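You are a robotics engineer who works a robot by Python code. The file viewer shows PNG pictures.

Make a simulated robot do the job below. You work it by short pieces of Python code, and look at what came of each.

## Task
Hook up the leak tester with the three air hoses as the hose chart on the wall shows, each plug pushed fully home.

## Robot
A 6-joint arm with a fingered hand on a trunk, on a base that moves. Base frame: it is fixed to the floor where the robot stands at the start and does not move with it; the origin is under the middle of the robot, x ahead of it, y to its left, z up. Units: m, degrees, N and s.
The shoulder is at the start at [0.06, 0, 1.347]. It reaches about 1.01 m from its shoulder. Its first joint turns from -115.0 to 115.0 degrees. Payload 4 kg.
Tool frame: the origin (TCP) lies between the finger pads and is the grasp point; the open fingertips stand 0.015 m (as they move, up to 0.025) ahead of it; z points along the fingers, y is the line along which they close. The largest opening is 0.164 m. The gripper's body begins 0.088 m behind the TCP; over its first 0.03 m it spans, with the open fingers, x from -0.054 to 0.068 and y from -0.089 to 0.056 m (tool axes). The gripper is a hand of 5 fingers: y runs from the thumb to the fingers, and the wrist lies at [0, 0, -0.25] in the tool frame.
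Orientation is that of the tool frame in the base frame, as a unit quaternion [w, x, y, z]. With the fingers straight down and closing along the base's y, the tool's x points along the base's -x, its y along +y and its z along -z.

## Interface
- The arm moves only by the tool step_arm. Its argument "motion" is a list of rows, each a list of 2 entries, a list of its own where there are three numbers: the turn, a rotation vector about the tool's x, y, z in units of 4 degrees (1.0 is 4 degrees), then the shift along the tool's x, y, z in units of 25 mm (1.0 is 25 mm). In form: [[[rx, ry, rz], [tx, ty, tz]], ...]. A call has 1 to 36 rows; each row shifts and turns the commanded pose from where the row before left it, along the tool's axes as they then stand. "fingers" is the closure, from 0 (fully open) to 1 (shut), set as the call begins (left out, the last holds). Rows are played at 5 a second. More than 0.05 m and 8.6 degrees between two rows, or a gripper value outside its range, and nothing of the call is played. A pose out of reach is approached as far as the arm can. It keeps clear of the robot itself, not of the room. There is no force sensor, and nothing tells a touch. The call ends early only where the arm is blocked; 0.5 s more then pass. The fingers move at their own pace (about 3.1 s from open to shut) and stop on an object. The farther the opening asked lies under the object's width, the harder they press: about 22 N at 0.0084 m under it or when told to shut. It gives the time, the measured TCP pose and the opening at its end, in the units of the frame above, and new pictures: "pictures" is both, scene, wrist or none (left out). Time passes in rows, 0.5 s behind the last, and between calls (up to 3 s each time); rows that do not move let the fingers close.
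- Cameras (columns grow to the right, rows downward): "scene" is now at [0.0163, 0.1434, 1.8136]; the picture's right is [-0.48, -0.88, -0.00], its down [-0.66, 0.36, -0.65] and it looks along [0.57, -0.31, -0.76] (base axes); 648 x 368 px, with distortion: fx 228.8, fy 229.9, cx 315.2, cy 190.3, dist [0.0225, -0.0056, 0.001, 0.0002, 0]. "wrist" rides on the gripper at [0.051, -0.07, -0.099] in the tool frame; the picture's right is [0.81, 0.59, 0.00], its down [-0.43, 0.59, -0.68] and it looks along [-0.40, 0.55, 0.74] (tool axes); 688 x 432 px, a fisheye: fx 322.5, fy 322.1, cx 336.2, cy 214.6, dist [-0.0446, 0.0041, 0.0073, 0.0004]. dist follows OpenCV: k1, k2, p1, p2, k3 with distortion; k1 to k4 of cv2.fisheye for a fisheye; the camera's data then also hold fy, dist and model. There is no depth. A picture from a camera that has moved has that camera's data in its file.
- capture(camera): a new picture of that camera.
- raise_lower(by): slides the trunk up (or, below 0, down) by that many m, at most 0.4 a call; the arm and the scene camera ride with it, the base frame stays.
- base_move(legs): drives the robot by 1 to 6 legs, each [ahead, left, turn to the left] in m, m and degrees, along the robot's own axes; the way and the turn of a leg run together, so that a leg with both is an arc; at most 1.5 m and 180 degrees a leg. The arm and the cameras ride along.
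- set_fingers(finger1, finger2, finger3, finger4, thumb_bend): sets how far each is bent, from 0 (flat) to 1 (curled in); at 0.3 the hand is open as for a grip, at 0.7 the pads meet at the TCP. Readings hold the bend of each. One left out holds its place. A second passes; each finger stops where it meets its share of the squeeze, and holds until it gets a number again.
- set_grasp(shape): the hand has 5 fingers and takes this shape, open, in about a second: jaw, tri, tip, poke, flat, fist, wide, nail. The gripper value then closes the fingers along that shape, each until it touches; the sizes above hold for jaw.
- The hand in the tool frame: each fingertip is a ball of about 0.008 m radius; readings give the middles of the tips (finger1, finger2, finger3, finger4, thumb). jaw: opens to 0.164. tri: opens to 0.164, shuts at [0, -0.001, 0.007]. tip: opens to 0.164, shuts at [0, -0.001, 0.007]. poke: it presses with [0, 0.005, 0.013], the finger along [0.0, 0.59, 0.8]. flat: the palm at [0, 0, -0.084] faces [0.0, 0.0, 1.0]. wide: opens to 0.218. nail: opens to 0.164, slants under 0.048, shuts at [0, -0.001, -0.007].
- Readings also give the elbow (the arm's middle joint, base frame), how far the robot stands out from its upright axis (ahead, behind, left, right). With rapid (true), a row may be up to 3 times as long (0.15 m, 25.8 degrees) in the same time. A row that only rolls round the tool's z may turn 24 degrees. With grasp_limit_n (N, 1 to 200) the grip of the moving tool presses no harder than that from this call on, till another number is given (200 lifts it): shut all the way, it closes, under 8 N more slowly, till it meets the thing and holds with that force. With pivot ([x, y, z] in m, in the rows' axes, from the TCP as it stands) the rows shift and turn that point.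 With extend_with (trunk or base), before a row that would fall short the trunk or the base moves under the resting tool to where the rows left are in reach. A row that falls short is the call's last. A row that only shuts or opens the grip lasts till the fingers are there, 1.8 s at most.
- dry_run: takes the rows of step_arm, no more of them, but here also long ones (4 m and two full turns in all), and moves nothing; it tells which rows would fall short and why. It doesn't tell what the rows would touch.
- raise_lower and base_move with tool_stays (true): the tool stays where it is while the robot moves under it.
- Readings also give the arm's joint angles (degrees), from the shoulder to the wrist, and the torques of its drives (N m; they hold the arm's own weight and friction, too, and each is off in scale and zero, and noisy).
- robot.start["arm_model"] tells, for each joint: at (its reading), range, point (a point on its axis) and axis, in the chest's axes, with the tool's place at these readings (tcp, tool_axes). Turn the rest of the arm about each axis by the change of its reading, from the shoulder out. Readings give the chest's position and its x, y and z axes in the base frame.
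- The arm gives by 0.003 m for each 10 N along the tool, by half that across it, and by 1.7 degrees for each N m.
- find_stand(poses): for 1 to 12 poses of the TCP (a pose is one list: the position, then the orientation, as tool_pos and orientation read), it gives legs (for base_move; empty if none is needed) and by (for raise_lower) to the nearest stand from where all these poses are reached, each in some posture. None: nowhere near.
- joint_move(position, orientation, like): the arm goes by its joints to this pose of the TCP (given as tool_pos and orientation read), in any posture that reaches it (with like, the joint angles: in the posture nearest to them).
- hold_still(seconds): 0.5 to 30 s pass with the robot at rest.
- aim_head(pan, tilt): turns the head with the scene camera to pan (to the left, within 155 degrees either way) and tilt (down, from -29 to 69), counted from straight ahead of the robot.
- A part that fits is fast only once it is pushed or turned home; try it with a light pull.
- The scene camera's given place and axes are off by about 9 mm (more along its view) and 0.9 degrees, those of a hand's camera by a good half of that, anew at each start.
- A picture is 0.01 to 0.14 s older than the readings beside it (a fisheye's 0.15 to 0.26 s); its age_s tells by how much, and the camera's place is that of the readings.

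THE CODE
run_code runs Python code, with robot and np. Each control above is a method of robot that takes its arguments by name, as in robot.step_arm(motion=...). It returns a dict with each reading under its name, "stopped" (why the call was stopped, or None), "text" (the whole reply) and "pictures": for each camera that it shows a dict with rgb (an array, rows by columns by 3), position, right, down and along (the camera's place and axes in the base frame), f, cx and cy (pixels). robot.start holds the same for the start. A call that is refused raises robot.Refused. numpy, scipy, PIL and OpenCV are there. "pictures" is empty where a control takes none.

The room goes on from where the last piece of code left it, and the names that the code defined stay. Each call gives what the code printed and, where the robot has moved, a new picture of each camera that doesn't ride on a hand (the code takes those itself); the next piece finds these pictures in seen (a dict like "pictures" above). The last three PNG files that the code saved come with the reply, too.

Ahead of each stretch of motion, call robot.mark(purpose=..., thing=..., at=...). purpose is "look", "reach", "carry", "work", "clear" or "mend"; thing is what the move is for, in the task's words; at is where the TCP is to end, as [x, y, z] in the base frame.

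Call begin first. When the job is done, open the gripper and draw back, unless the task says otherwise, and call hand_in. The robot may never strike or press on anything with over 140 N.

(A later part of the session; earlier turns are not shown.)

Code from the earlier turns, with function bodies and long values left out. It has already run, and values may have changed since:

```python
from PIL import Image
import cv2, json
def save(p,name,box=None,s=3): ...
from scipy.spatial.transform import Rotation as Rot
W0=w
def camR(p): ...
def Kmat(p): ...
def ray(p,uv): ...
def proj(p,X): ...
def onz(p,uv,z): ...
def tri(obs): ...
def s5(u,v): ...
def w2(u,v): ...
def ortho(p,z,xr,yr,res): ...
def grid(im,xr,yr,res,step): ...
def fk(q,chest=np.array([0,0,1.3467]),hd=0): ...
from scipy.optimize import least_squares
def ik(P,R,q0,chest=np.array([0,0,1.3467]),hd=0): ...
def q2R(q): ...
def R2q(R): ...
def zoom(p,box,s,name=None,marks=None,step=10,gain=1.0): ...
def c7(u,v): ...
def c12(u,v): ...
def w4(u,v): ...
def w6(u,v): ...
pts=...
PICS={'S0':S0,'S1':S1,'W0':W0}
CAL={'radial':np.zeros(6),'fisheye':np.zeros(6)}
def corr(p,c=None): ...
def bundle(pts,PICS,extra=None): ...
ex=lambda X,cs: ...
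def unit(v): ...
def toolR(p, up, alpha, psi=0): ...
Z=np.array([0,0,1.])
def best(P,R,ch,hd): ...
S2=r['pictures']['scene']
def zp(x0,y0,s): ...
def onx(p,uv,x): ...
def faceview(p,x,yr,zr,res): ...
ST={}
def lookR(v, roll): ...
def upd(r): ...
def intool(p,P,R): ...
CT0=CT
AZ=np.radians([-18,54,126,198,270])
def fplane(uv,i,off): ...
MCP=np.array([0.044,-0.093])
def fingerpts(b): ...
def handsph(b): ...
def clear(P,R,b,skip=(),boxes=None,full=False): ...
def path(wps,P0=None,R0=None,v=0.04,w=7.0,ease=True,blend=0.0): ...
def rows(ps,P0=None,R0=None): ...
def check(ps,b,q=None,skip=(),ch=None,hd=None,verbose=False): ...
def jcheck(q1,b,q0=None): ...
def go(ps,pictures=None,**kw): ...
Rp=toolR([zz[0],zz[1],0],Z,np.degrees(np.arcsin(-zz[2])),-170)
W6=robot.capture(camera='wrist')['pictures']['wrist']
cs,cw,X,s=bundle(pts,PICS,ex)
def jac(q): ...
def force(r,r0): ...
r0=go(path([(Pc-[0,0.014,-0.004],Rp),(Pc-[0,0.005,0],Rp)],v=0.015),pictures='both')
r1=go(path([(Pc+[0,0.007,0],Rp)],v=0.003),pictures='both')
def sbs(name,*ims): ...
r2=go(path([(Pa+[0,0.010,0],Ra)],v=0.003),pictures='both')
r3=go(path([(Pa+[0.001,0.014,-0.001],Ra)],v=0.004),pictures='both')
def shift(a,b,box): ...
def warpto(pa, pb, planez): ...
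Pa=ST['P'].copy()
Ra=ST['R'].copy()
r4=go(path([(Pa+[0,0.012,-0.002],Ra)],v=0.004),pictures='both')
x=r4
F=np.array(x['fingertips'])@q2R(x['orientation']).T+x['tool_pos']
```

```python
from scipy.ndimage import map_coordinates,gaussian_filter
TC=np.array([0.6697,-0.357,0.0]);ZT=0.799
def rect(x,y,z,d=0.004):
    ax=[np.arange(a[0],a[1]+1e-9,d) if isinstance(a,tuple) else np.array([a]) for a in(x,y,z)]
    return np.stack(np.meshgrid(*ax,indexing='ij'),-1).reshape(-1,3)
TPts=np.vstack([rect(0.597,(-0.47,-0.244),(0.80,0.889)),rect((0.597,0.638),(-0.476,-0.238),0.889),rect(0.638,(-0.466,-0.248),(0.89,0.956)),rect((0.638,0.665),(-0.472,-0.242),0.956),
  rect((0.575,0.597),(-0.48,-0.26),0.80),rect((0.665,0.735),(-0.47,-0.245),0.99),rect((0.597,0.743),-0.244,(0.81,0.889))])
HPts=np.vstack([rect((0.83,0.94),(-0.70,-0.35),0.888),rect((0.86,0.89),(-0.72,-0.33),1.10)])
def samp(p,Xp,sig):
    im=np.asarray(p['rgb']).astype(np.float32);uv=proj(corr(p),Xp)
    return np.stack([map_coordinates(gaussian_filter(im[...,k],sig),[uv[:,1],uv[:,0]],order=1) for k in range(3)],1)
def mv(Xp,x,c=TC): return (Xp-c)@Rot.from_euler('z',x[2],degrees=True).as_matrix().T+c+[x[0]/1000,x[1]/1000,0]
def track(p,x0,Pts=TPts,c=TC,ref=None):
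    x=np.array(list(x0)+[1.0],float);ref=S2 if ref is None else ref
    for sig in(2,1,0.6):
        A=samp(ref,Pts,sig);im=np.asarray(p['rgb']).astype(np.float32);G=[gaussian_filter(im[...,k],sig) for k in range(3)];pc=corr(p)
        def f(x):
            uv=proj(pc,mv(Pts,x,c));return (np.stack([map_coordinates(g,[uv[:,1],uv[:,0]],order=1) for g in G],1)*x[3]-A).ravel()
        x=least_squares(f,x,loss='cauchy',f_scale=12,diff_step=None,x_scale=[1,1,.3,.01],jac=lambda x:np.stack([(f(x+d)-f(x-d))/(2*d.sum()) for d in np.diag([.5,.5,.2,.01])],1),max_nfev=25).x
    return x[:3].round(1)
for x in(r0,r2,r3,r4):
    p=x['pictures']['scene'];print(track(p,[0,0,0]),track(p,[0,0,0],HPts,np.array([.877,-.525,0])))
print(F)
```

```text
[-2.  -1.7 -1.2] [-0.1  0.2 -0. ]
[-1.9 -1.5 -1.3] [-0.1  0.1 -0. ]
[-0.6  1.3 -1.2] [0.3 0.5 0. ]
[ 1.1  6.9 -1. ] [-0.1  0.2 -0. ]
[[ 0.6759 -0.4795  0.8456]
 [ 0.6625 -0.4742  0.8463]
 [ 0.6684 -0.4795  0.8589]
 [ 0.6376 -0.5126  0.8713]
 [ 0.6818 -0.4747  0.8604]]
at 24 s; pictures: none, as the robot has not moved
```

```python
ST['Pc']=np.array([0.669,-0.4554,0.854]);ST['Rc']=Rp
def move(wps,cmd=False,pictures=None,v=0.04,w=7.0,blend=0,ease=True,pre=0,post=0,**kw):
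    P0,R0=(ST['Pc'],ST['Rc']) if cmd else (ST['P'],ST['R'])
    ps=[(P0,R0)]*pre+path(wps,P0,R0,v=v,w=w,blend=blend,ease=ease);ps=ps+[ps[-1]]*post
    return play(ps,P0,R0,pictures,**kw)
def play(ps,P0,R0,pictures=None,**kw):
    rs=rows(ps,P0,R0)
    for i in range(0,len(rs),36):
        k=dict(kw)
        if pictures and i+36>=len(rs):k['pictures']=pictures
        r=upd(robot.step_arm(motion=rs[i:i+36],**k))
        if r['stopped']:break
    ST['Pc'],ST['Rc']=ps[-1]
    print('t',r['time'],'stop',r['stopped'],'P',ST['P'],'err mm',((ST['P']-ps[-1][0])*1000).round(1),'deg',np.degrees(Rot.from_matrix(ST['R']@ps[-1][1].T).as_rotvec()).round(1),'q',ST['q'],'\n   tq',r['joint torques'],'bend',r['bend'],'w',r['gripper_width'])
    return r
def chain(segs,cmd=False):
    # segs: list of (waypoints, dict of path options)
    P,R=(ST['Pc'],ST['Rc']) if cmd else (ST['P'],ST['R']);P0,R0=P,R;ps=[]
    for wps,o in segs:
        ps+=path(wps,P,R,**o);P,R=ps[-1]
    return ps,P0,R0
def overlay(p,x,box,s,name=None):
    C=np.array([[a,b,c] for a in(0.597,0.743) for b in(-0.4705,-0.2435) for c in(0.80,0.889)]+[[a,b,0.956] for a in(0.640,0.743) for b in(-0.467,-0.247)]+[X['p1'],X['p2'],X['p3']])
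    return zoom(p,box,s,name,marks=proj(corr(p),mv(C,x)))
ps,P0,R0=chain([([([0.672,-0.492,0.855],Rp),([0.704,-0.490,0.855],Rp)],dict(v=0.015,blend=1)),([([0.700,-0.47,0.853],Rp),([0.684,-0.405,0.853],Rp)],dict(v=0.008))],cmd=True)
check(ps,[.67,.68,.68,1,.68],skip=('tlow','tup','tank'))
robot.mark(purpose='work',thing='leak tester (slide it off the sockets of the heads)',at=[0.684,-0.42,0.855])
r5=play(ps,P0,R0,'both');print(force(r5,r0),r5['fingertips'])
TX=track(r5['pictures']['scene'],[-12,58,0]);print(TX)
overlay(r5['pictures']['scene'],TX,(225,165,385,285),7,'a.png');zoom(r5['pictures']['wrist'],(0,0,688,432),2,'b.png',step=50,gain=1.3);None
```

```text
n 18 ikerr 0.0 dq 3 qend [  22.   82.    0.   77. -115.  -63.  -77.] clear (0.024, 'table', 'f1', 9)
t 27.8 stop None P [ 0.6864 -0.4223  0.8581] err mm [  2.4 -17.3   5.1] deg [-0.8 -0.3 -0.8] q [  23.6   81.5    0.    75.9 -115.7  -62.9  -76.1] 
   tq [-19.06, -11.1, -0.36, 10.4, -2.98, -6.42, -0.3] bend [0.64, 0.69, 0.78, 1.0, 0.7] w 0.0029
[-0.7 40.9 -5.4] [[0.016, -0.0093, 0.0094], [0.0146, 0.0037, 0.0044], [0.0049, -0.0069, -0.0042], [0.0197, 0.0057, -0.0466], [0.0001, -0.016, 0.0069]]
[-3.1 55.8 -2.4]
at 28 s; pictures: scene, a.png, b.png
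```

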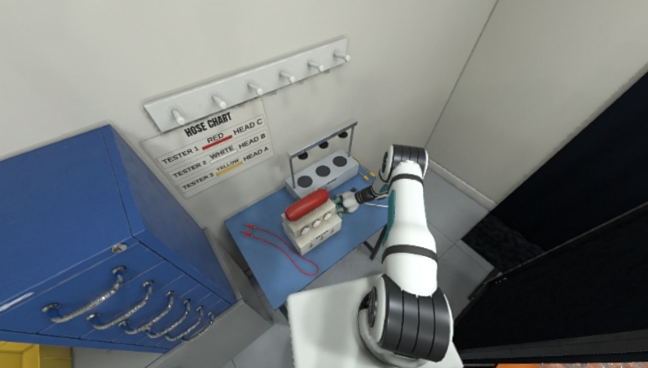

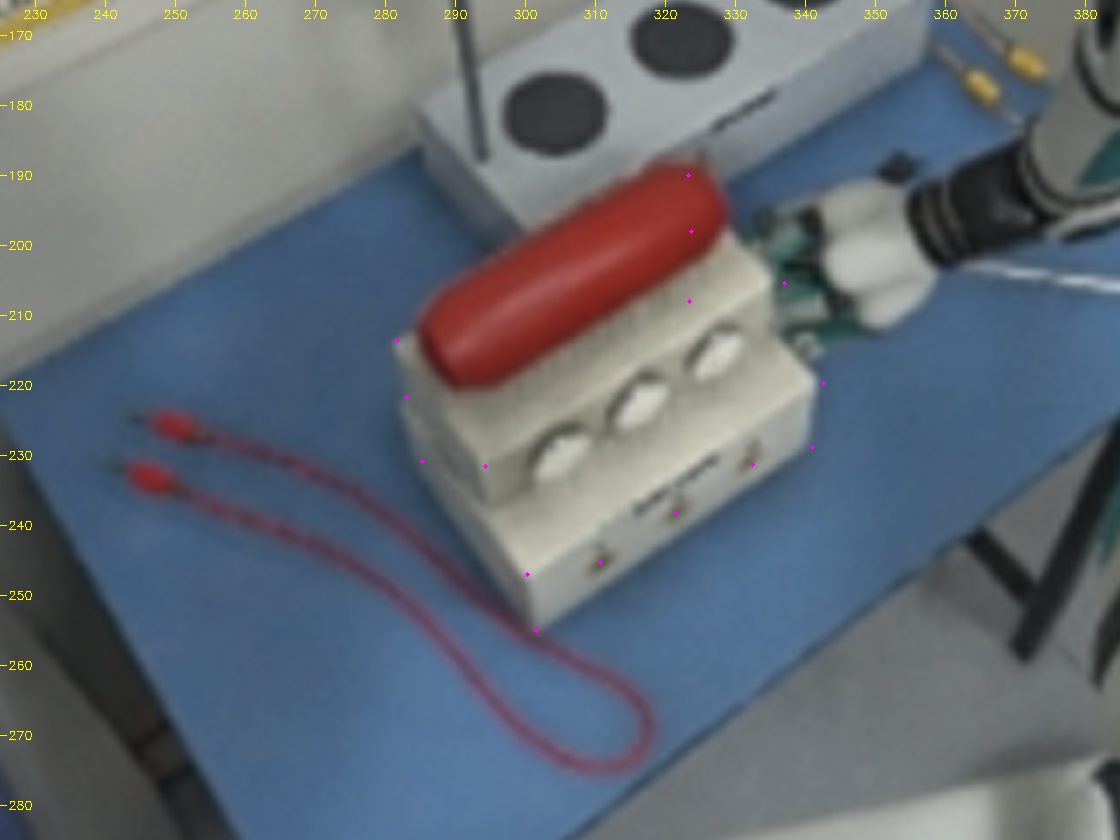

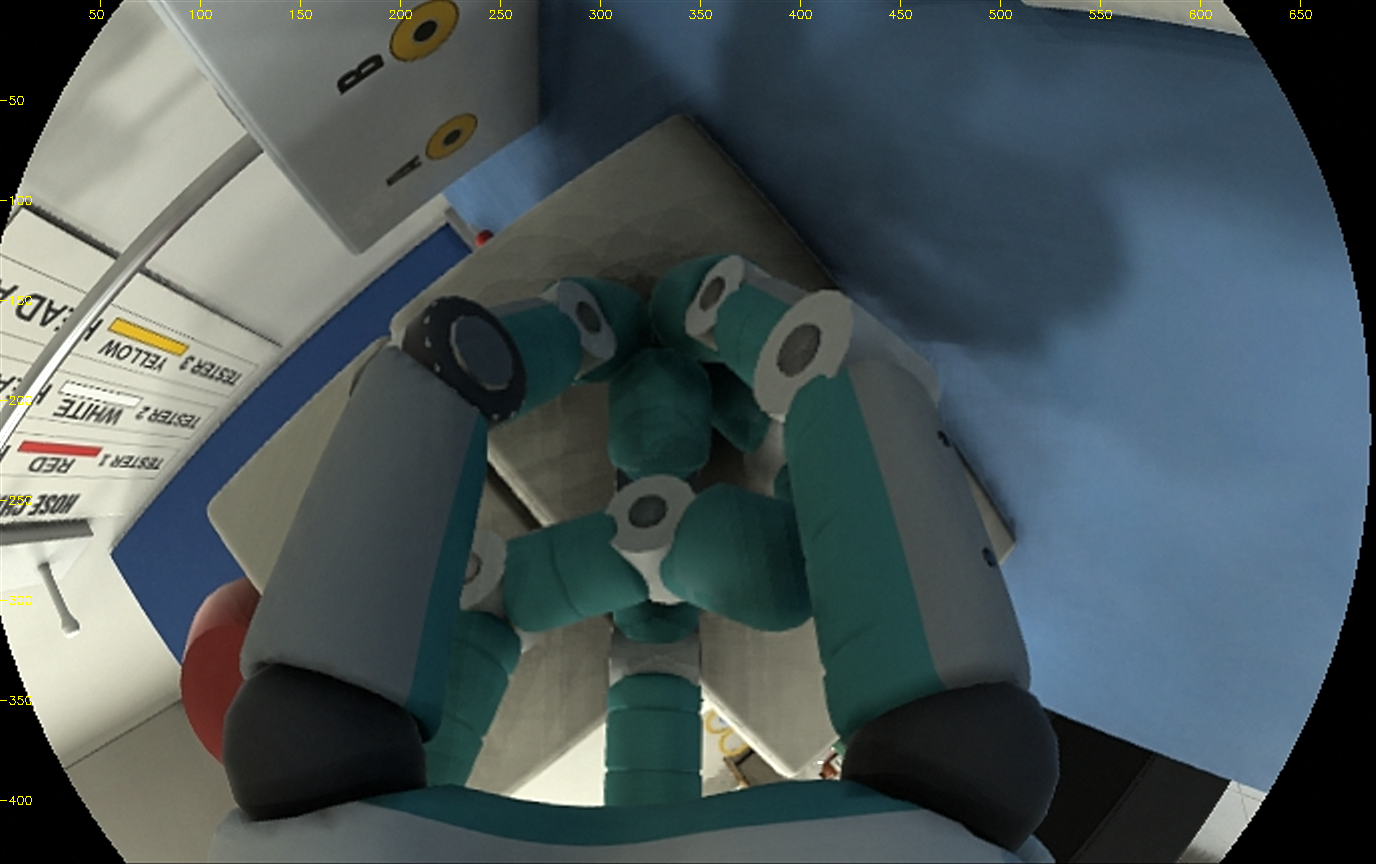

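```python
def tpose(p,uvb,uvf):
    b=onz(corr(p),uvb,ZT);f=onz(corr(p),uvf,ZT);d=unit(b-f);yaw=np.degrees(np.arctan2(d[1],d[0]));n=np.array([-d[1],d[0],0])
    c=b-d*0.073+n*0.1135;return b,f,round(yaw,1),(c-TC)[:2]*1000
print(tpose(r5['pictures']['wrist'],w2(684,113),w2(1017,541)))
print(onz(corr(r0['pictures']['wrist']),(309,39),ZT),onz(corr(r1['pictures']['wrist']),w2(620,80),ZT),onz(corr(r1['pictures']['wrist']),w2(818,302),ZT))
x=r5;print(np.array(x['fingertips'])@q2R(x['orientation']).T+x['tool_pos'])
```

```text
(array([ 0.7398, -0.4131,  0.799 ]), array([ 0.5917, -0.4117,  0.799 ]), np.float64(-0.5), array([-1.8491, 58.117 ]))
[ 0.7455 -0.4778  0.799 ] [ 0.7435 -0.472   0.799 ] [ 0.6598 -0.4706  0.799 ]
[[ 0.6961 -0.4296  0.8413]
 [ 0.6828 -0.4258  0.8432]
 [ 0.6894 -0.4312  0.8576]
 [ 0.6555 -0.4616  0.8678]
 [ 0.7034 -0.4256  0.8566]]
at 28 s; pictures: none, as the robot has not moved
```

```python
robot.mark(purpose='work',thing='leak tester (slide it off the sockets of the heads)',at=[0.660,-0.362,0.857])
r6=move([([0.656,-0.345,0.853],Rp)],cmd=True,v=0.008,pictures='both');print(force(r6,r0))
TX=track(r6['pictures']['scene'],[-20,116,-2]);print(TX)
x=r6;print(np.array(x['fingertips'])@q2R(x['orientation']).T+x['tool_pos'])
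overlay(r6['pictures']['scene'],TX,(215,165,385,295),7,'a.png');zoom(r6['pictures']['wrist'],(0,0,688,432),2,'b.png',step=50,gain=1.3);None
```

```text
t 30.6 stop None P [ 0.6593 -0.3626  0.8566] err mm [  3.3 -17.6   3.6] deg [-1.3 -0.3 -1.9] q [  21.3   77.     0.    90.2 -107.5  -58.   -86.5] 
   tq [-20.03, -7.03, -0.28, 13.46, -4.95, -5.86, -0.38] bend [0.65, 0.69, 0.77, 1.0, 0.7] w 0.0025
[-3.2 46.4 -8.4]
[-12.1 119.7  -6.5]
[[ 0.6667 -0.3681  0.8414]
 [ 0.6549 -0.3636  0.8424]
 [ 0.6624 -0.3677  0.8567]
 [ 0.6277 -0.4013  0.8666]
 [ 0.678  -0.3651  0.8542]]
at 31 s; pictures: scene, a.png, b.png
```

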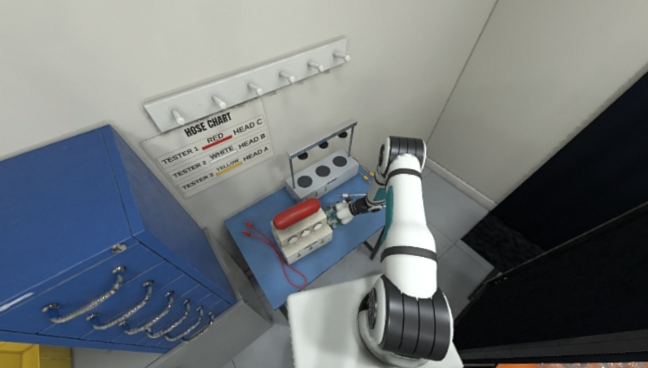

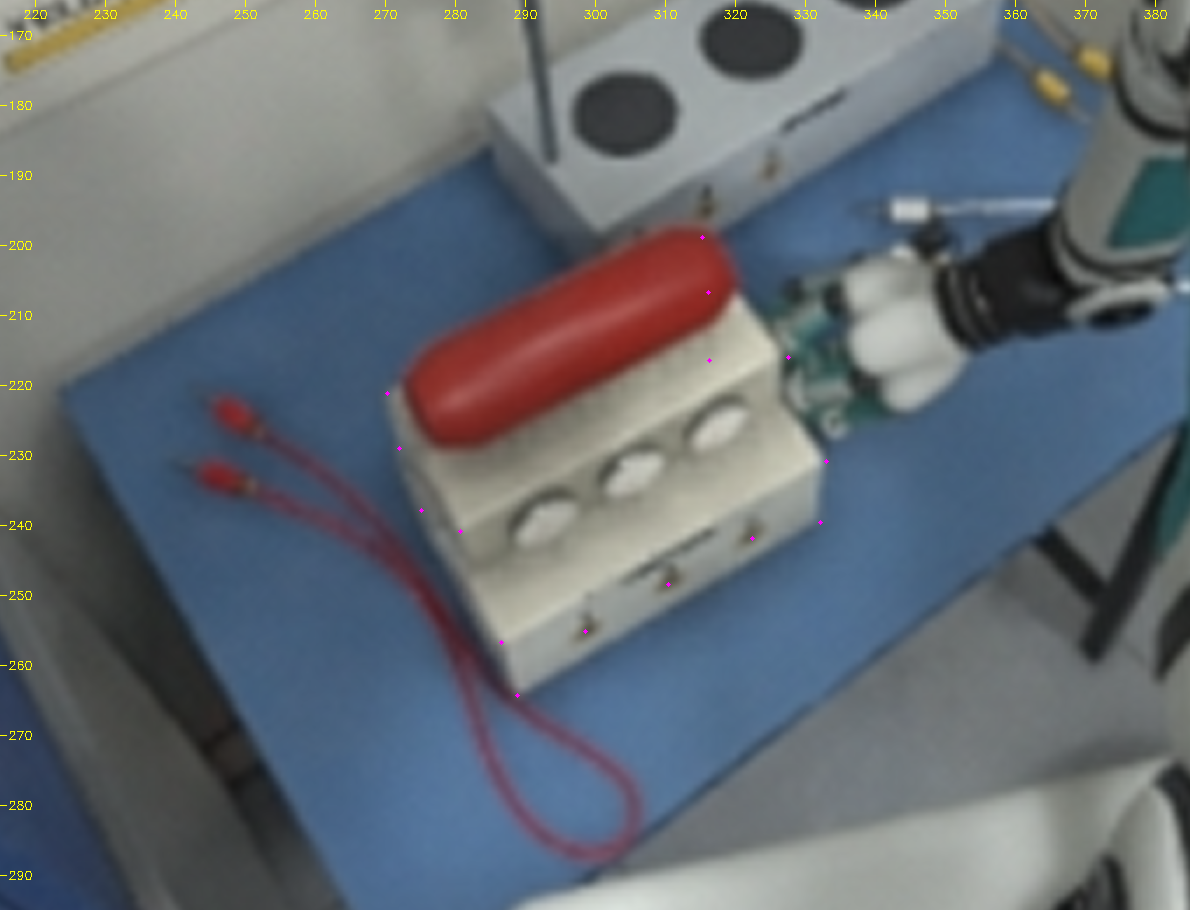

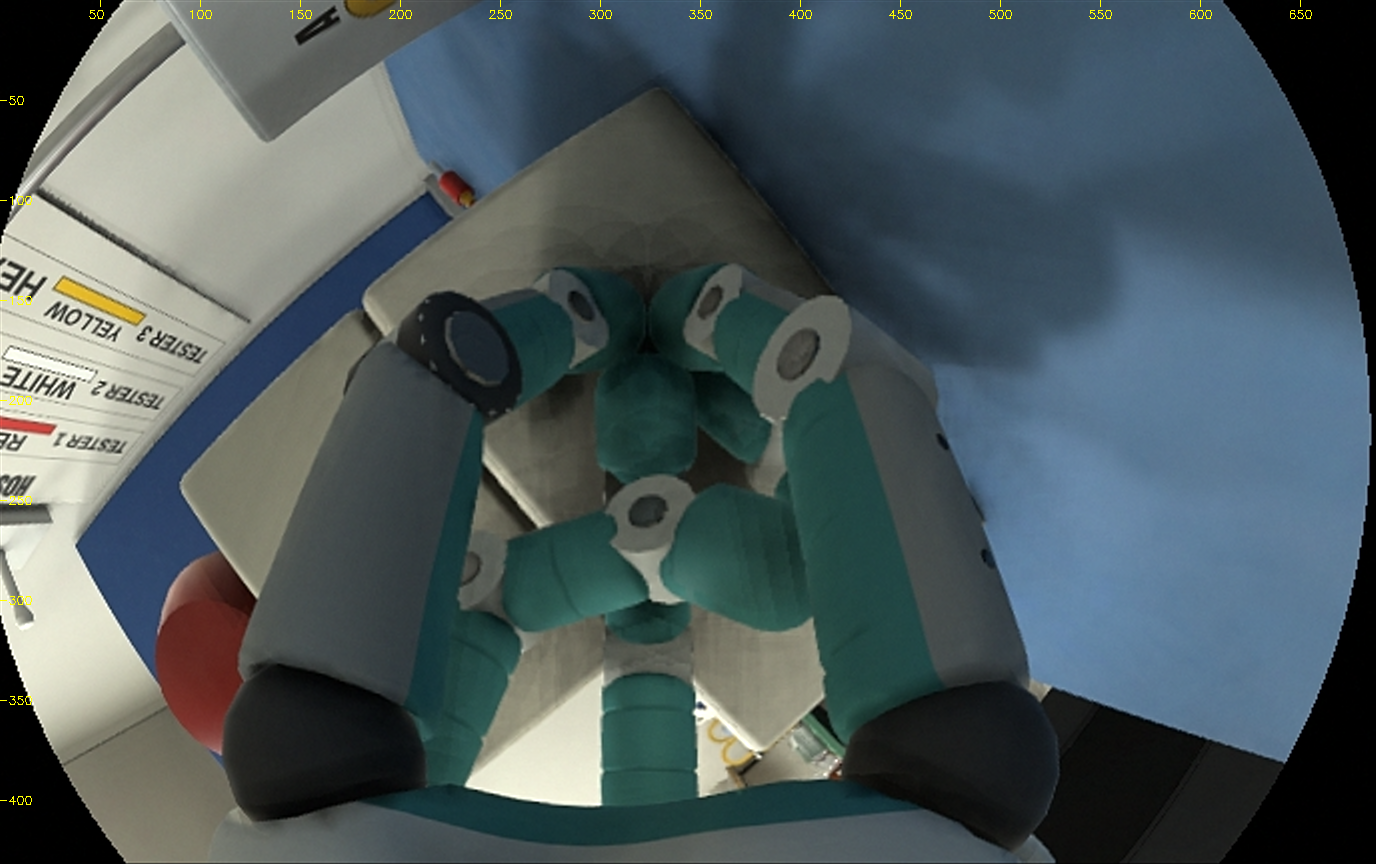

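```python
robot.mark(purpose='work',thing='leak tester (slide it off the sockets of the heads)',at=[0.660,-0.297,0.857])
ps,P0,R0=chain([([([0.657,-0.280,0.853],Rp)],dict(v=0.009))],cmd=True)
r7=play(ps,P0,R0,'both');print(force(r7,r0))
TX=track(r7['pictures']['scene'],[-12,184,-6]);print(TX)
robot.mark(purpose='clear',thing='leak tester',at=[0.655,-0.385,0.915])
r8=move([([0.657,-0.33,0.858],Rp),([0.655,-0.385,0.915],Rp)],cmd=True,v=0.025,blend=1,pictures='both')
TX=track(r8['pictures']['scene'],TX);print(TX)
overlay(r8['pictures']['scene'],TX,(205,165,385,305),7,'a.png');zoom(r8['pictures']['wrist'],(0,0,688,432),2,'b.png',step=50,gain=1.3);None
```

```text
t 33.1 stop None P [ 0.6606 -0.2997  0.8562] err mm [  3.6 -19.7   3.2] deg [-0.9 -0.4 -1.6] q [ 15.4  75.4   0.   97.9 -98.3 -55.8 -93.1] 
   tq [-19.97, -8.84, -0.21, 12.79, -4.94, -5.33, -0.34] bend [0.65, 0.7, 0.77, 1.0, 0.7] w 0.0012
[-4.1 46.4 -6.9]
[-11.8 183.8  -5.7]
t 35.3 stop None P [ 0.6571 -0.3843  0.9147] err mm [ 2.1  0.7 -0.3] deg [-0.3  0.2 -0.1] q [  23.6   70.     0.    92.3 -114.3  -61.5  -80.5] 
   tq [-0.09, -24.11, -0.29, -4.26, 0.35, -0.93, -0.27] bend [0.67, 0.67, 0.68, 1.0, 0.68] w 0.0003
[-12.  187.7  -6. ]
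at 35 s; pictures: scene, a.png, b.png
```

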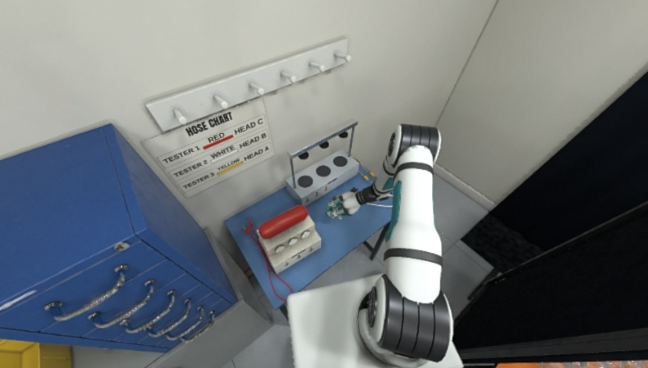

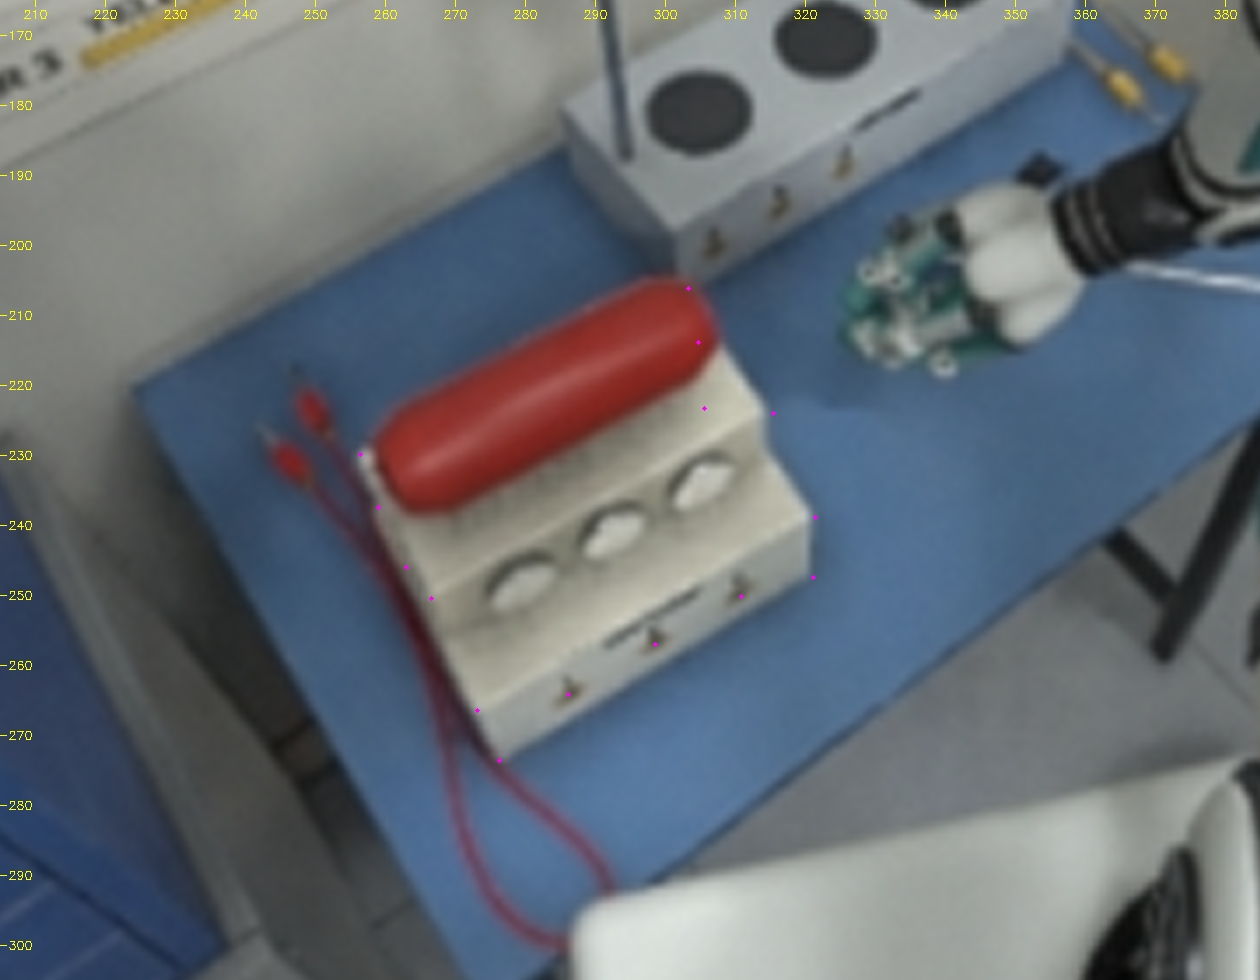

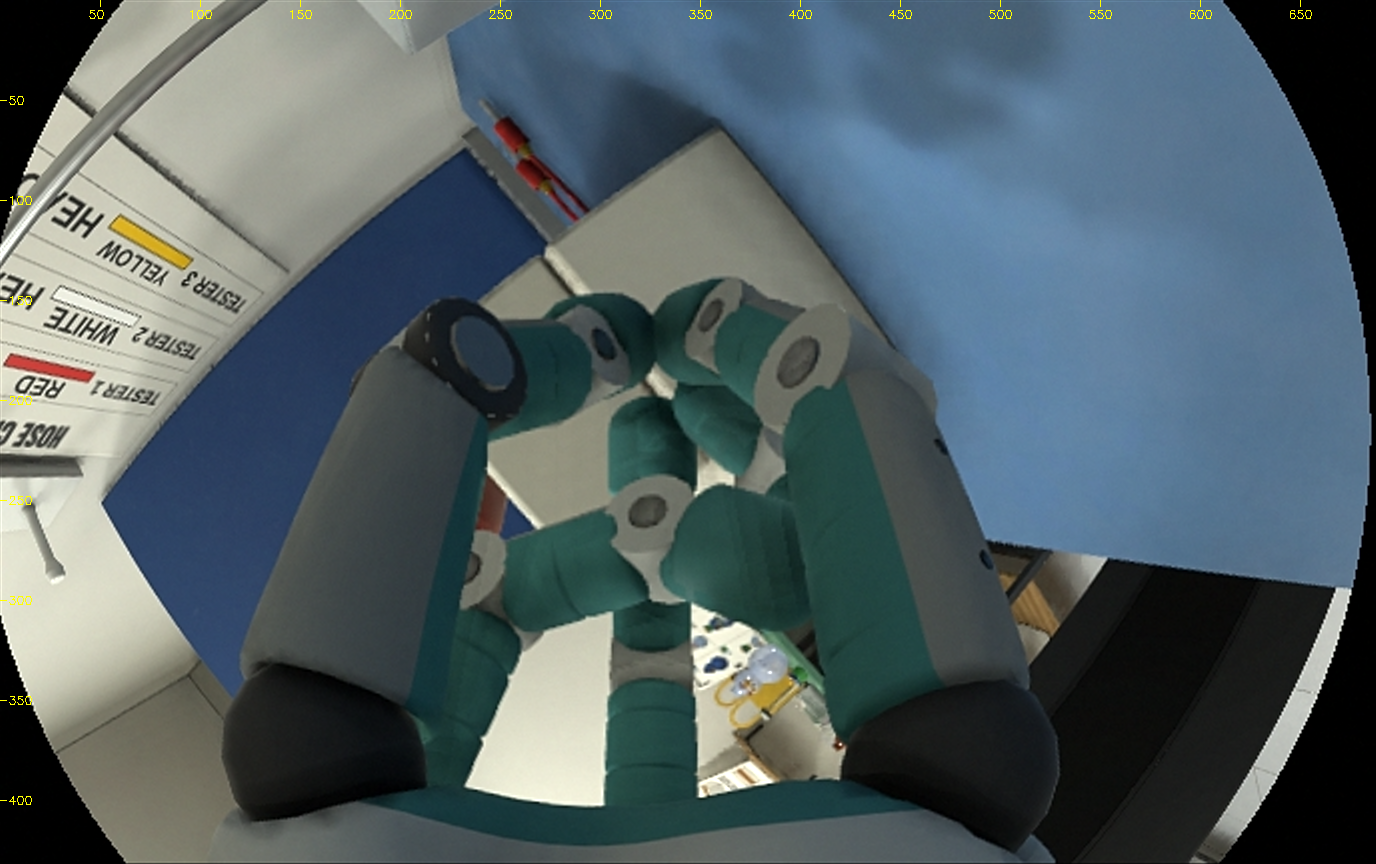

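```python
print('th .68',[fplane(w2(*u),4,0.008) for u in[(483,350),(605,347)]],'f1 .67',[fplane(w2(*u),0,0.008) for u in[(798,363),(711,315)]],'f4 1',[fplane(w2(*u),3,0.008) for u in[(648,510)]])
FB=np.array([0.03,0.3,0.43,0.55,0.68,0.84,1.0])
FP=np.array([[[.0786,-.0496],[.0995,-.024],[.1157,-.0077]],[[.0748,-.0466],[.0865,-.0156],[.09,.007]],[[.071,-.045],[.069,-.011],[.0635,.0125]],[[.0666,-.0435],[.0486,-.0158],[.0395,.007]],
 [[.050,-.041],[.027,-.014],[.0125,.007]],[[.0335,-.042],[.0045,-.023],[-.016,-.014]],[[.0335,-.042],[0,-.034],[-.0205,-.0466]]])
def fingerpts(b): return np.vstack([MCP,[[np.interp(b,FB,FP[:,j,k]) for k in range(2)] for j in range(3)]])
def plugtool(psi,tau,s=0.023):
    e=np.array([np.cos(np.radians(psi)),np.sin(np.radians(psi)),0]);t=np.radians(tau)
    G=-0.0055*e+0.007*Z;p=np.cos(t)*e+np.sin(t)*Z;return G,p
ims=[]
for psi in(18,-54):
    M=[]
    for tau in(35,45):
        G,p=plugtool(psi,tau);M+=[G+p*d for d in(0,.023,.03,.037,.044,.05,.06,.07)]
    ims.append(zoom(r8['pictures']['wrist'],(250,50,470,270),3,marks=proj(corr(CT0),np.array(M)),step=50,gain=1.3))
sbs('a.png',*ims)
```

```text
th .68 [array([ 0.0444, -0.0339]), array([ 0.0223, -0.0089])] f1 .67 [array([ 0.0451, -0.0373]), array([ 0.0304, -0.0087])] f4 1 [array([-0.0038, -0.0336])]
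at 35 s; pictures: a.png
```

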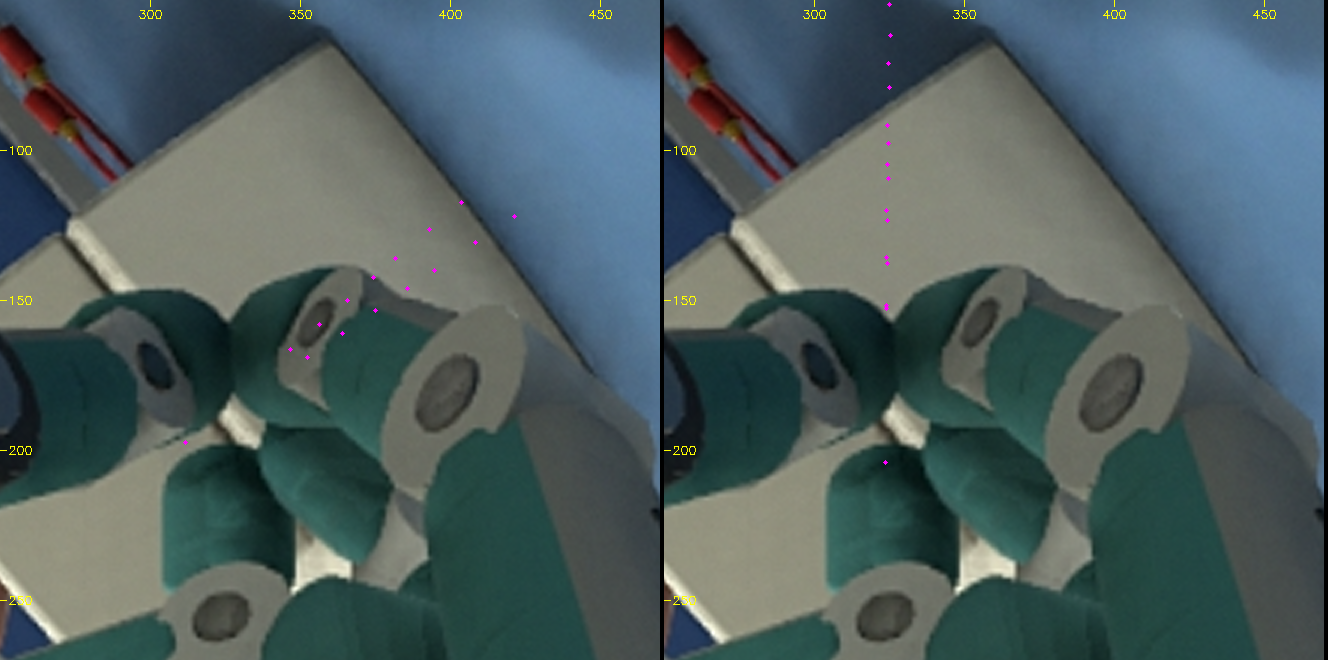

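```python
FP[4]=[[.045,-.037],[.026,-.010],[.0125,.007]];FP[6,1]=[-.003,-.0336]
PSI=-54
def grip(Gw,p,tau,roll=0,psi=None):
    psi=PSI if psi is None else psi;p=unit(p);up=Rot.from_rotvec(p*np.radians(roll)).apply(Z)
    R=toolR(p,up,90-tau,psi);G,_=plugtool(psi,tau);return np.array(Gw)-R@G,R
def allik(P,R,ch=None,hd=None):
    out=[]
    for q0 in([10,60,0,90,0,20,140],[10,60,0,90,90,40,40],[10,60,0,90,-90,40,-130],[10,60,0,90,-90,-40,40],[10,60,0,90,90,-40,-130],[10,60,0,90,150,-30,0],[10,60,0,90,-150,-30,-60],[10,60,0,90,0,-30,140]):
        q,e=ik(P,R,q0,ST['ch'] if ch is None else ch,ST['hd'] if hd is None else hd)
        if e<1 and not any(np.abs(q-o).max()<2 for o in out):out.append(q.round(0))
    return out
def dirv(a): return np.array([np.cos(np.radians(a)),np.sin(np.radians(a)),0])
T1=[mv(X[k],TX) for k in('p1','p2','p3')];print(T1)
for psi in(-54,18):
  print('psi',psi)
  for n,G,p in [('w1',[.724,-.562,.808],dirv(51)),('w2',[.69,-.535,.808],dirv(51)),('A',X['pA']-[.035,0,0],dirv(0)),('B',X['pB']-[.035,0,0],dirv(0)),('C',X['pC']-[.035,0,0],dirv(0)),('T1',T1[0]-[.035,0,0],dirv(-6)),('T3',T1[2]-[.035,0,0],dirv(-6)),
     ('T1f',[.52,-.29,.837],dirv(0)),('T3f',[.52,-.41,.837],dirv(0)),('r1',[.85,-.07,.808],dirv(0))]:
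    print(n,allik(*grip(G,p,42,psi=psi)))
```

```text
[array([ 0.5927, -0.1005,  0.8366]), array([ 0.5867, -0.1599,  0.8358]), array([ 0.5789, -0.2204,  0.837 ])]
psi -54
w1 [array([26., 99.,  0., 35., 46., 66., 14.]), array([  26.,   99.,    0.,   35., -134.,  -66., -166.])]
w2 [array([27., 90.,  0., 55., 49., 59.,  5.])]
A [array([  1.,  70.,   0., 103., -30., -36., 149.]), array([  1.,  70.,   0., 103., 150.,  36., -31.])]
B [array([  7.,  71.,   0.,  97., -41., -33., 155.]), array([  7.,  71.,   0.,  97., 139.,  33., -25.])]
C [array([ 13.,  73.,   0.,  91., -54., -31., 164.]), array([ 13.,  73.,   0.,  91., 126.,  31., -16.])]
T1 [array([-52.,  73.,   0., 133.,  23., -65., 159.]), array([ -52.,   73.,    0.,  133., -157.,   65.,  -21.])]
T3 [array([-16.,  76.,   0., 136.,  -2., -74., 142.])]
T1f [array([ 13.,  75.,   0., 135., 153.,  67., -55.]), array([ 13.,  75.,   0., 135., -27., -67., 125.])]
T3f [array([ 33.,  70.,   0., 125., 133.,  51., -53.]), array([ 33.,  70.,   0., 125., -47., -51., 127.])]
r1 [array([-38.,  77.,   0.,  89.,  18., -29., 138.]), array([ -38.,   77.,    0.,   89., -162.,   29.,  -42.])]
psi 18
w1 [array([  26.,   99.,    0.,   35., -134.,  -66.,  123.]), array([ 26.,  99.,   0.,  35.,  46.,  66., -58.])]
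w2 [array([  27.,   90.,    0.,   55., -131.,  -59.,  113.]), array([ 27.,  90.,   0.,  55.,  49.,  59., -67.])]
A [array([  1.,  70.,   0., 103., -30., -36.,  77.]), array([   1.,   70.,    0.,  103.,  150.,   36., -103.])]
B [array([  7.,  71.,   0.,  97., -41., -33.,  83.]), array([  7.,  71.,   0.,  97., 139.,  33., -97.])]
C [array([ 13.,  73.,   0.,  91., -54., -31.,  92.]), array([ 13.,  73.,   0.,  91., 126.,  31., -88.])]
T1 [array([-52.,  73.,   0., 133.,  23., -65.,  87.]), array([ -52.,   73.,    0.,  133., -157.,   65.,  -93.])]
T3 [array([-16.,  76.,   0., 136.,  -2., -74.,  70.])]
T1f [array([ 13.,  75.,   0., 135., -27., -67.,  53.]), array([  13.,   75.,    0.,  135.,  153.,   67., -127.])]
T3f [array([ 33.,  70.,   0., 125., -47., -51.,  55.]), array([  33.,   70.,    0.,  125.,  133.,   51., -125.])]
r1 [array([-38.,  77.,   0.,  89.,  18., -29.,  66.]), array([ -38.,   77.,    0.,   89., -162.,   29., -114.])]
at 35 s; pictures: none, as the robot has not moved
```

```python
def findport(p,Xw,n=np.array([-1.,0,0]),res=0.0002,rad=0.019,show=None):
    # rectify the face round Xw, find the black dot inside the brass disc; returns pixel and point
    pc=corr(p);a=unit(np.cross(Z,n));g=np.arange(-rad,rad+1e-9,res);A,B=np.meshgrid(g,-g)
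    uv=proj(pc,(Xw+A[...,None]*a+B[...,None]*Z).reshape(-1,3)).reshape(A.shape+(2,)).astype(np.float32)
    im=cv2.remap(np.asarray(p['rgb']).astype(np.uint8),uv[...,0],uv[...,1],cv2.INTER_CUBIC).astype(float)
    yl=(im[...,0]-im[...,2])/(im.sum(2)+30);yl=gaussian_filter(yl,1.5);th=0.5*(np.percentile(yl,92)+np.percentile(yl,30));m=(yl>th).astype(np.uint8)
    cs_,_=cv2.findContours(m,cv2.RETR_EXTERNAL,cv2.CHAIN_APPROX_NONE);c=max(cs_,key=cv2.contourArea).reshape(-1,2).astype(float)
    s=least_squares(lambda x:np.hypot(c[:,0]-x[0],c[:,1]-x[1])-x[2],[len(g)/2,len(g)/2,0.012/res],loss='cauchy',f_scale=1.5)
    Xc=Xw+(s.x[0]*res-rad)*a+(rad-s.x[1]*res)*Z
    if show is not None:
        v=im.clip(0,255).astype(np.uint8).copy();cv2.circle(v,(int(s.x[0]),int(s.x[1])),int(s.x[2]),(255,0,255),1);show.append(v)
    return proj(pc,Xc)[0],Xc,s.x[2]*res
PICS.update({'W6':W6,'R0':r0['pictures']['wrist'],'R1':r1['pictures']['wrist'],'R5':r5['pictures']['wrist'],'R8':r8['pictures']['wrist']})
sh=[]
for k,ws in {'pA':['W3','W5','W6','R0','R5'],'pB':['W3','W5','W6','R0','R1'],'pC':['W1','W3'],'p1':['W0','W1'],'p2':['W0','W1'],'p3':['W1']}.items():
    pts[k]=[o for o in pts[k] if o[0] not in ws]
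    for wn in ws:
        uv,Xc,rr=findport(PICS[wn],X[k],show=sh);pts[k].append((wn,tuple(uv)));print(k,wn,uv.round(1),Xc,round(rr,4))
Image.fromarray(np.vstack([np.hstack(sh[i:i+6]+[sh[0]*0]*(6-len(sh[i:i+6]))) for i in range(0,len(sh),6)])).save('a.png')
zoom(W0,(300,280,360,400),8,'b.png',gain=1.5);sbs('c.png',zoom(W0,(120,0,220,75),6,gain=1.4),zoom(W0,(440,0,540,75),6,gain=1.4))
```

```text
pA W3 [304.4 238.6] [ 0.8017 -0.365   0.8402] 0.0105
pA W5 [257.7  69.3] [ 0.8017 -0.3649  0.8399] 0.0108
pA W6 [257.9  68.7] [ 0.8017 -0.3629  0.8392] 0.0109
pA R0 [225.9  91.4] [ 0.8017 -0.3626  0.837 ] 0.0101
pA R5 [225.4  68.1] [ 0.8017 -0.3596  0.8382] 0.0104
pB W3 [316.2 210. ] [ 0.8014 -0.425   0.8395] 0.0106
pB W5 [255.3  39. ] [ 0.8014 -0.4246  0.8396] 0.0104
pB W6 [255.6  38.3] [ 0.8014 -0.4229  0.8389] 0.0104
pB R0 [215.5  60.7] [ 0.8014 -0.4213  0.8371] 0.0103
pB R1 [210.3  54.3] [ 0.8014 -0.4262  0.8383] 0.0103
pC W1 [262.5 281.4] [ 0.802  -0.4828  0.8377] 0.0102
pC W3 [330.6 174.3] [ 0.802  -0.4833  0.8387] 0.0104
p1 W0 [212.9 184.6] [ 0.5979 -0.2954  0.8364] 0.0103
p1 W1 [373.9 259.5] [ 0.5979 -0.2953  0.8369] 0.0104
p2 W0 [189.8 163.7] [ 0.5981 -0.3553  0.8354] 0.0103
p2 W1 [350.8 251.1] [ 0.5981 -0.355   0.8361] 0.0103
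p3 W1 [325.8 241.8] [ 0.5967 -0.416   0.8369] 0.0101
at 35 s; pictures: a.png, b.png, c.png
```

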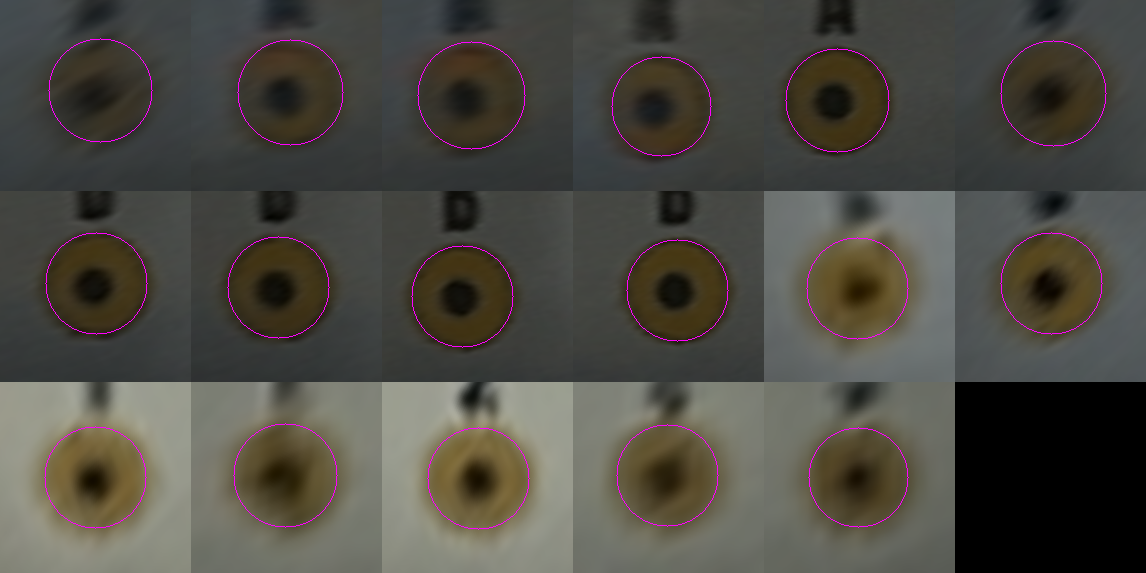

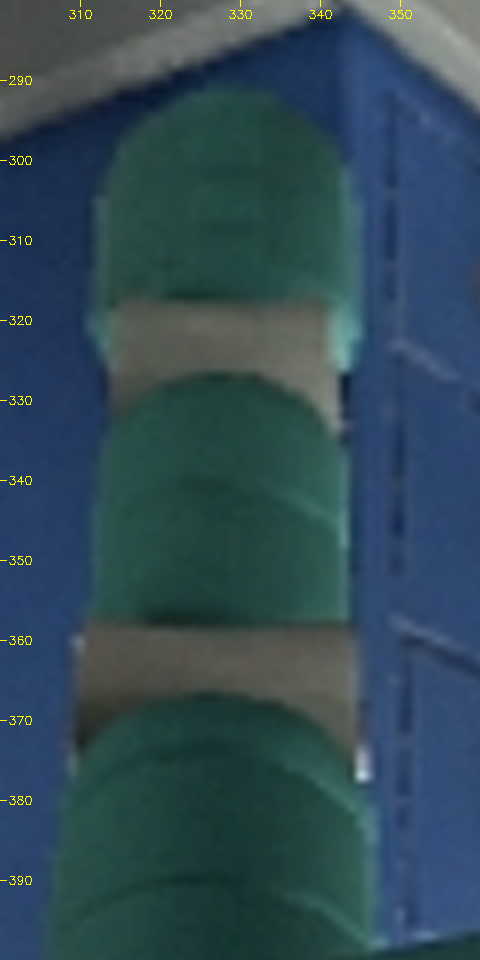

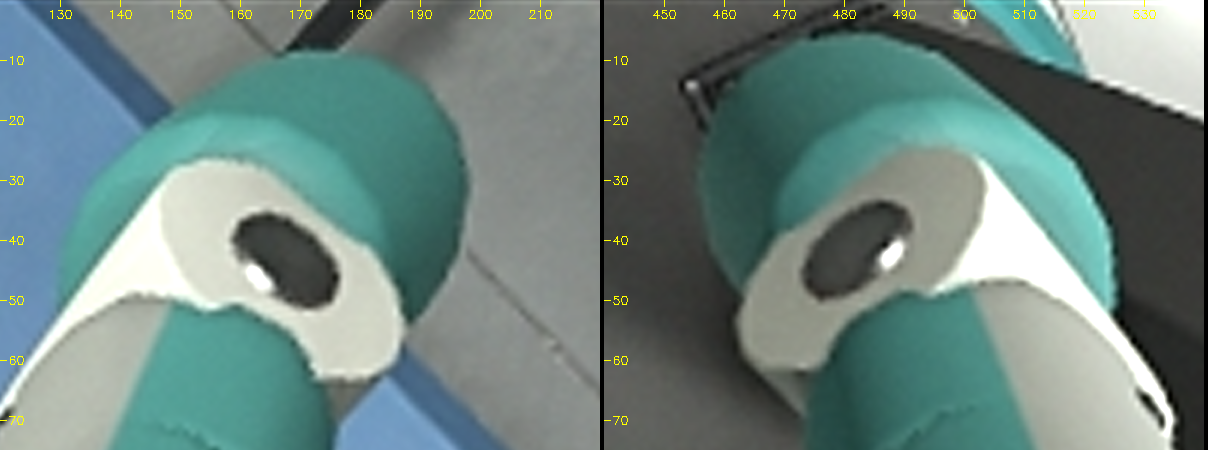

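```python
def pert(p,d):
    R=Rot.from_rotvec(d[:3]).as_matrix();q=dict(p);c=np.array(p['position'])+0.13*np.array(p['along'])*(p['model']=='fisheye')
    q['position']=c+R@(np.array(p['position'])-c)+d[3:]
    for k in('right','down','along'):q[k]=R@np.array(p[k])
    return q
NS=np.array([np.cos(np.radians(36)),np.sin(np.radians(36)),0])
CTn=dict(CT0);print(CT0['position'])
def symres(c):
    C=corr(CT0,c);r=[]
    for uv,d in[((328.3,305),.205),((327.7,322),.19),((327.0,362),.165),((326.3,390),.15)]:
        o,dd=ray(C,uv);r.append((o+dd*d)@NS/0.0003)
    ps=[]
    for uv,i in[((167.5,43.3),4),((482.3,41.7),0)]:
        o,d=ray(C,uv);e=np.array([np.cos(AZ[i]),np.sin(AZ[i]),0]);n=np.cross(Z,e);Xx=o+d*(np.sign(n@o)*0.008-n@o)/(n@d);ps.append([Xx@e,Xx[2]])
    return np.r_[r,(np.array(ps[0])-ps[1])/[0.0006,0.001]]
PD={}
def bundle2(pts,PICS,extra,X0={},sig={}):
    names=list(pts);pk=sorted({k for n in names for k,_ in pts[n]})
    Xi=np.array([X0[n] if n in X0 else tri([(corr(PICS[k]),uv) for k,uv in pts[n]])[0] for n in names])
    ob={k:([i for i,n in enumerate(names) for kk,_ in pts[n] if kk==k],np.array([uv for n in names for kk,uv in pts[n] if kk==k],float)) for k in pk}
    sg={k:np.array([sig.get(names[i],1.0 if PICS[k]['model']=='fisheye' else 0.6) for i in ob[k][0]])[:,None] for k in pk};m=12+6*len(pk)
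    def f(x):
        cs={'radial':x[:6],'fisheye':x[6:12]};D=x[12:m].reshape(-1,6);XX=x[m:].reshape(-1,3)
        r=[x[:3]/np.radians(.7),x[3:6]/.006,x[6:9]/np.radians(.45),x[9:12]/.0035,(D[:,:3]/np.radians(.12)).ravel(),(D[:,3:]/.0005).ravel(),symres(x[6:12])]
        for k,d in zip(pk,D): r.append(((proj(corr(pert(PICS[k],d),cs[PICS[k]['model']]),XX[ob[k][0]])-ob[k][1])/sg[k]).ravel())
        r.append(extra(dict(zip(names,XX)),cs));return np.concatenate(r)
    s=least_squares(f,np.r_[CAL['radial'],CAL['fisheye'],np.concatenate([PD.get(k,np.zeros(6)) for k in pk]),Xi.ravel()],loss='soft_l1',f_scale=1.5,x_scale=0.003,max_nfev=25)
    CAL['radial']=s.x[:6];CAL['fisheye']=s.x[6:12];PD.update(dict(zip(pk,s.x[12:m].reshape(-1,6))))
    cov=np.linalg.inv(s.jac.T@s.jac);sd=np.sqrt(np.diag(cov))
    print('scene',np.degrees(s.x[:3]).round(2),(s.x[3:6]*1000).round(1),'wrist',np.degrees(s.x[6:9]).round(2),(s.x[9:12]*1000).round(1),'sd',np.degrees(sd[6:9]).round(2),(sd[9:12]*1000).round(1),'rms',np.sqrt(np.mean(s.fun**2)).round(2),'sym',symres(s.x[6:12]).round(1))
    return dict(zip(names,s.x[m:].reshape(-1,3))),dict(zip(names,sd[m:].reshape(-1,3)))
def ex2(X,cs):
    zt=X['FL'][2];r=list(ex(X,cs))+[(X[k][2]-zt-.009)/.0004 for k in('w1','w2')]+[(X[k][2]-zt)/.0015 for k in('tBRb','tFRb')]
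    r+=[(X[a][2]-X[b][2])/.0002 for a,b in[('pA','pB'),('pB','pC'),('p1','p2'),('p2','p3')]]+list((X['pA']+X['pC']-2*X['pB'])/.0002)+list((X['p1']+X['p3']-2*X['p2'])/.0002)
    return np.array(r)
SIG={k:0.4 for k in('pA','pB','pC','p1','p2','p3')}
pts['w2']+=[('R1',w2(787,100))]
X,SD=bundle2(pts,PICS,ex2,X,SIG)
for k in('FL','pA','pB','pC','p1','p2','p3','w1','w2','tBRb','tFLb','y1','y2'):print(k,X[k],(SD[k]*1000).round(1))
```

```text
[ 0.0507 -0.0691 -0.0977]
scene [ 1.09 -0.63  0.24] [-0.9  1.1  2.2] wrist [-0.75  0.66 -0.17] [ 2.2  0.2 -2.7] sd [0.14 0.11 0.11] [0.3 1.7 1.3] rms 0.47 sym [ 0.6 -0.  -0.1 -0.4  0.4  0.1]
FL [0.4816 0.0254 0.8001] [1.9 2.3 1.3]
pA [ 0.8022 -0.3603  0.8392] [1.5 1.9 1.1]
pB [ 0.8019 -0.4211  0.8392] [1.4 1.5 1. ]
pC [ 0.8016 -0.4819  0.8392] [1.3 1.4 1.1]
p1 [ 0.5979 -0.2953  0.8387] [1.4 1.4 1.7]
p2 [ 0.5972 -0.3556  0.8387] [1.4 1.3 1.7]
p3 [ 0.5965 -0.4158  0.8387] [1.5 1.4 1.7]
w1 [ 0.7262 -0.5583  0.8091] [1.4 1.7 1.3]
w2 [ 0.6938 -0.5311  0.8091] [1.1 1.7 1.3]
tBRb [ 0.7425 -0.4699  0.8007] [1.4 2.3 1.6]
tFLb [ 0.5988 -0.2439  0.8006] [1.9 2.  1.6]
y1 [ 0.7446 -0.7258  0.8091] [2.9 3.  1.6]
y2 [ 0.7422 -0.7717  0.8092] [3.  3.2 1.6]
at 35 s; pictures: none, as the robot has not moved
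```

```python
CTs=[intool(x['pictures']['wrist'],np.array(x['tool_pos']),q2R(x['orientation'])) for x in(r0,r1,r2,r3,r4,r5,r6,r7,r8)]+[intool(W0,np.array(robot.start['tool_pos']),q2R(robot.start['orientation'])),CT0]
for c in CTs:print(c['position'],c['along'],c['right'])
```

```text
[ 0.0499 -0.069  -0.0968] [-0.3978  0.5491  0.7351] [ 0.8094  0.5872 -0.0006]
[ 0.0525 -0.0694 -0.0978] [-0.3984  0.5489  0.7348] [ 0.809   0.5879 -0.0004]
[ 0.0515 -0.0696 -0.0985] [-0.3989  0.548   0.7353] [0.8087 0.588  0.0004]
[ 0.0506 -0.0689 -0.0974] [-0.3968  0.5484  0.736 ] [ 0.8094  0.5872 -0.0011]
[ 0.052  -0.0692 -0.0984] [-0.3985  0.5469  0.7362] [0.8087 0.5883 0.0007]
[ 0.0518 -0.0701 -0.0986] [-0.3998  0.5474  0.7351] [0.8081 0.5889 0.0008]
[ 0.0505 -0.0698 -0.0981] [-0.3995  0.5492  0.734 ] [0.809  0.5878 0.0005]
[ 0.0496 -0.0682 -0.0959] [-0.3954  0.5509  0.7349] [ 0.8091  0.5877 -0.0051]
[ 0.0519 -0.0691 -0.099 ] [-0.4008  0.5467  0.7351] [0.8087 0.5881 0.0036]
[ 0.0512 -0.0705 -0.0964] [-0.3986  0.5498  0.7341] [0.8099 0.5866 0.0006]
[ 0.0507 -0.0691 -0.0977] [-0.3973  0.5486  0.7356] [ 0.8088  0.5881 -0.0017]
at 35 s; pictures: none, as the robot has not moved
```

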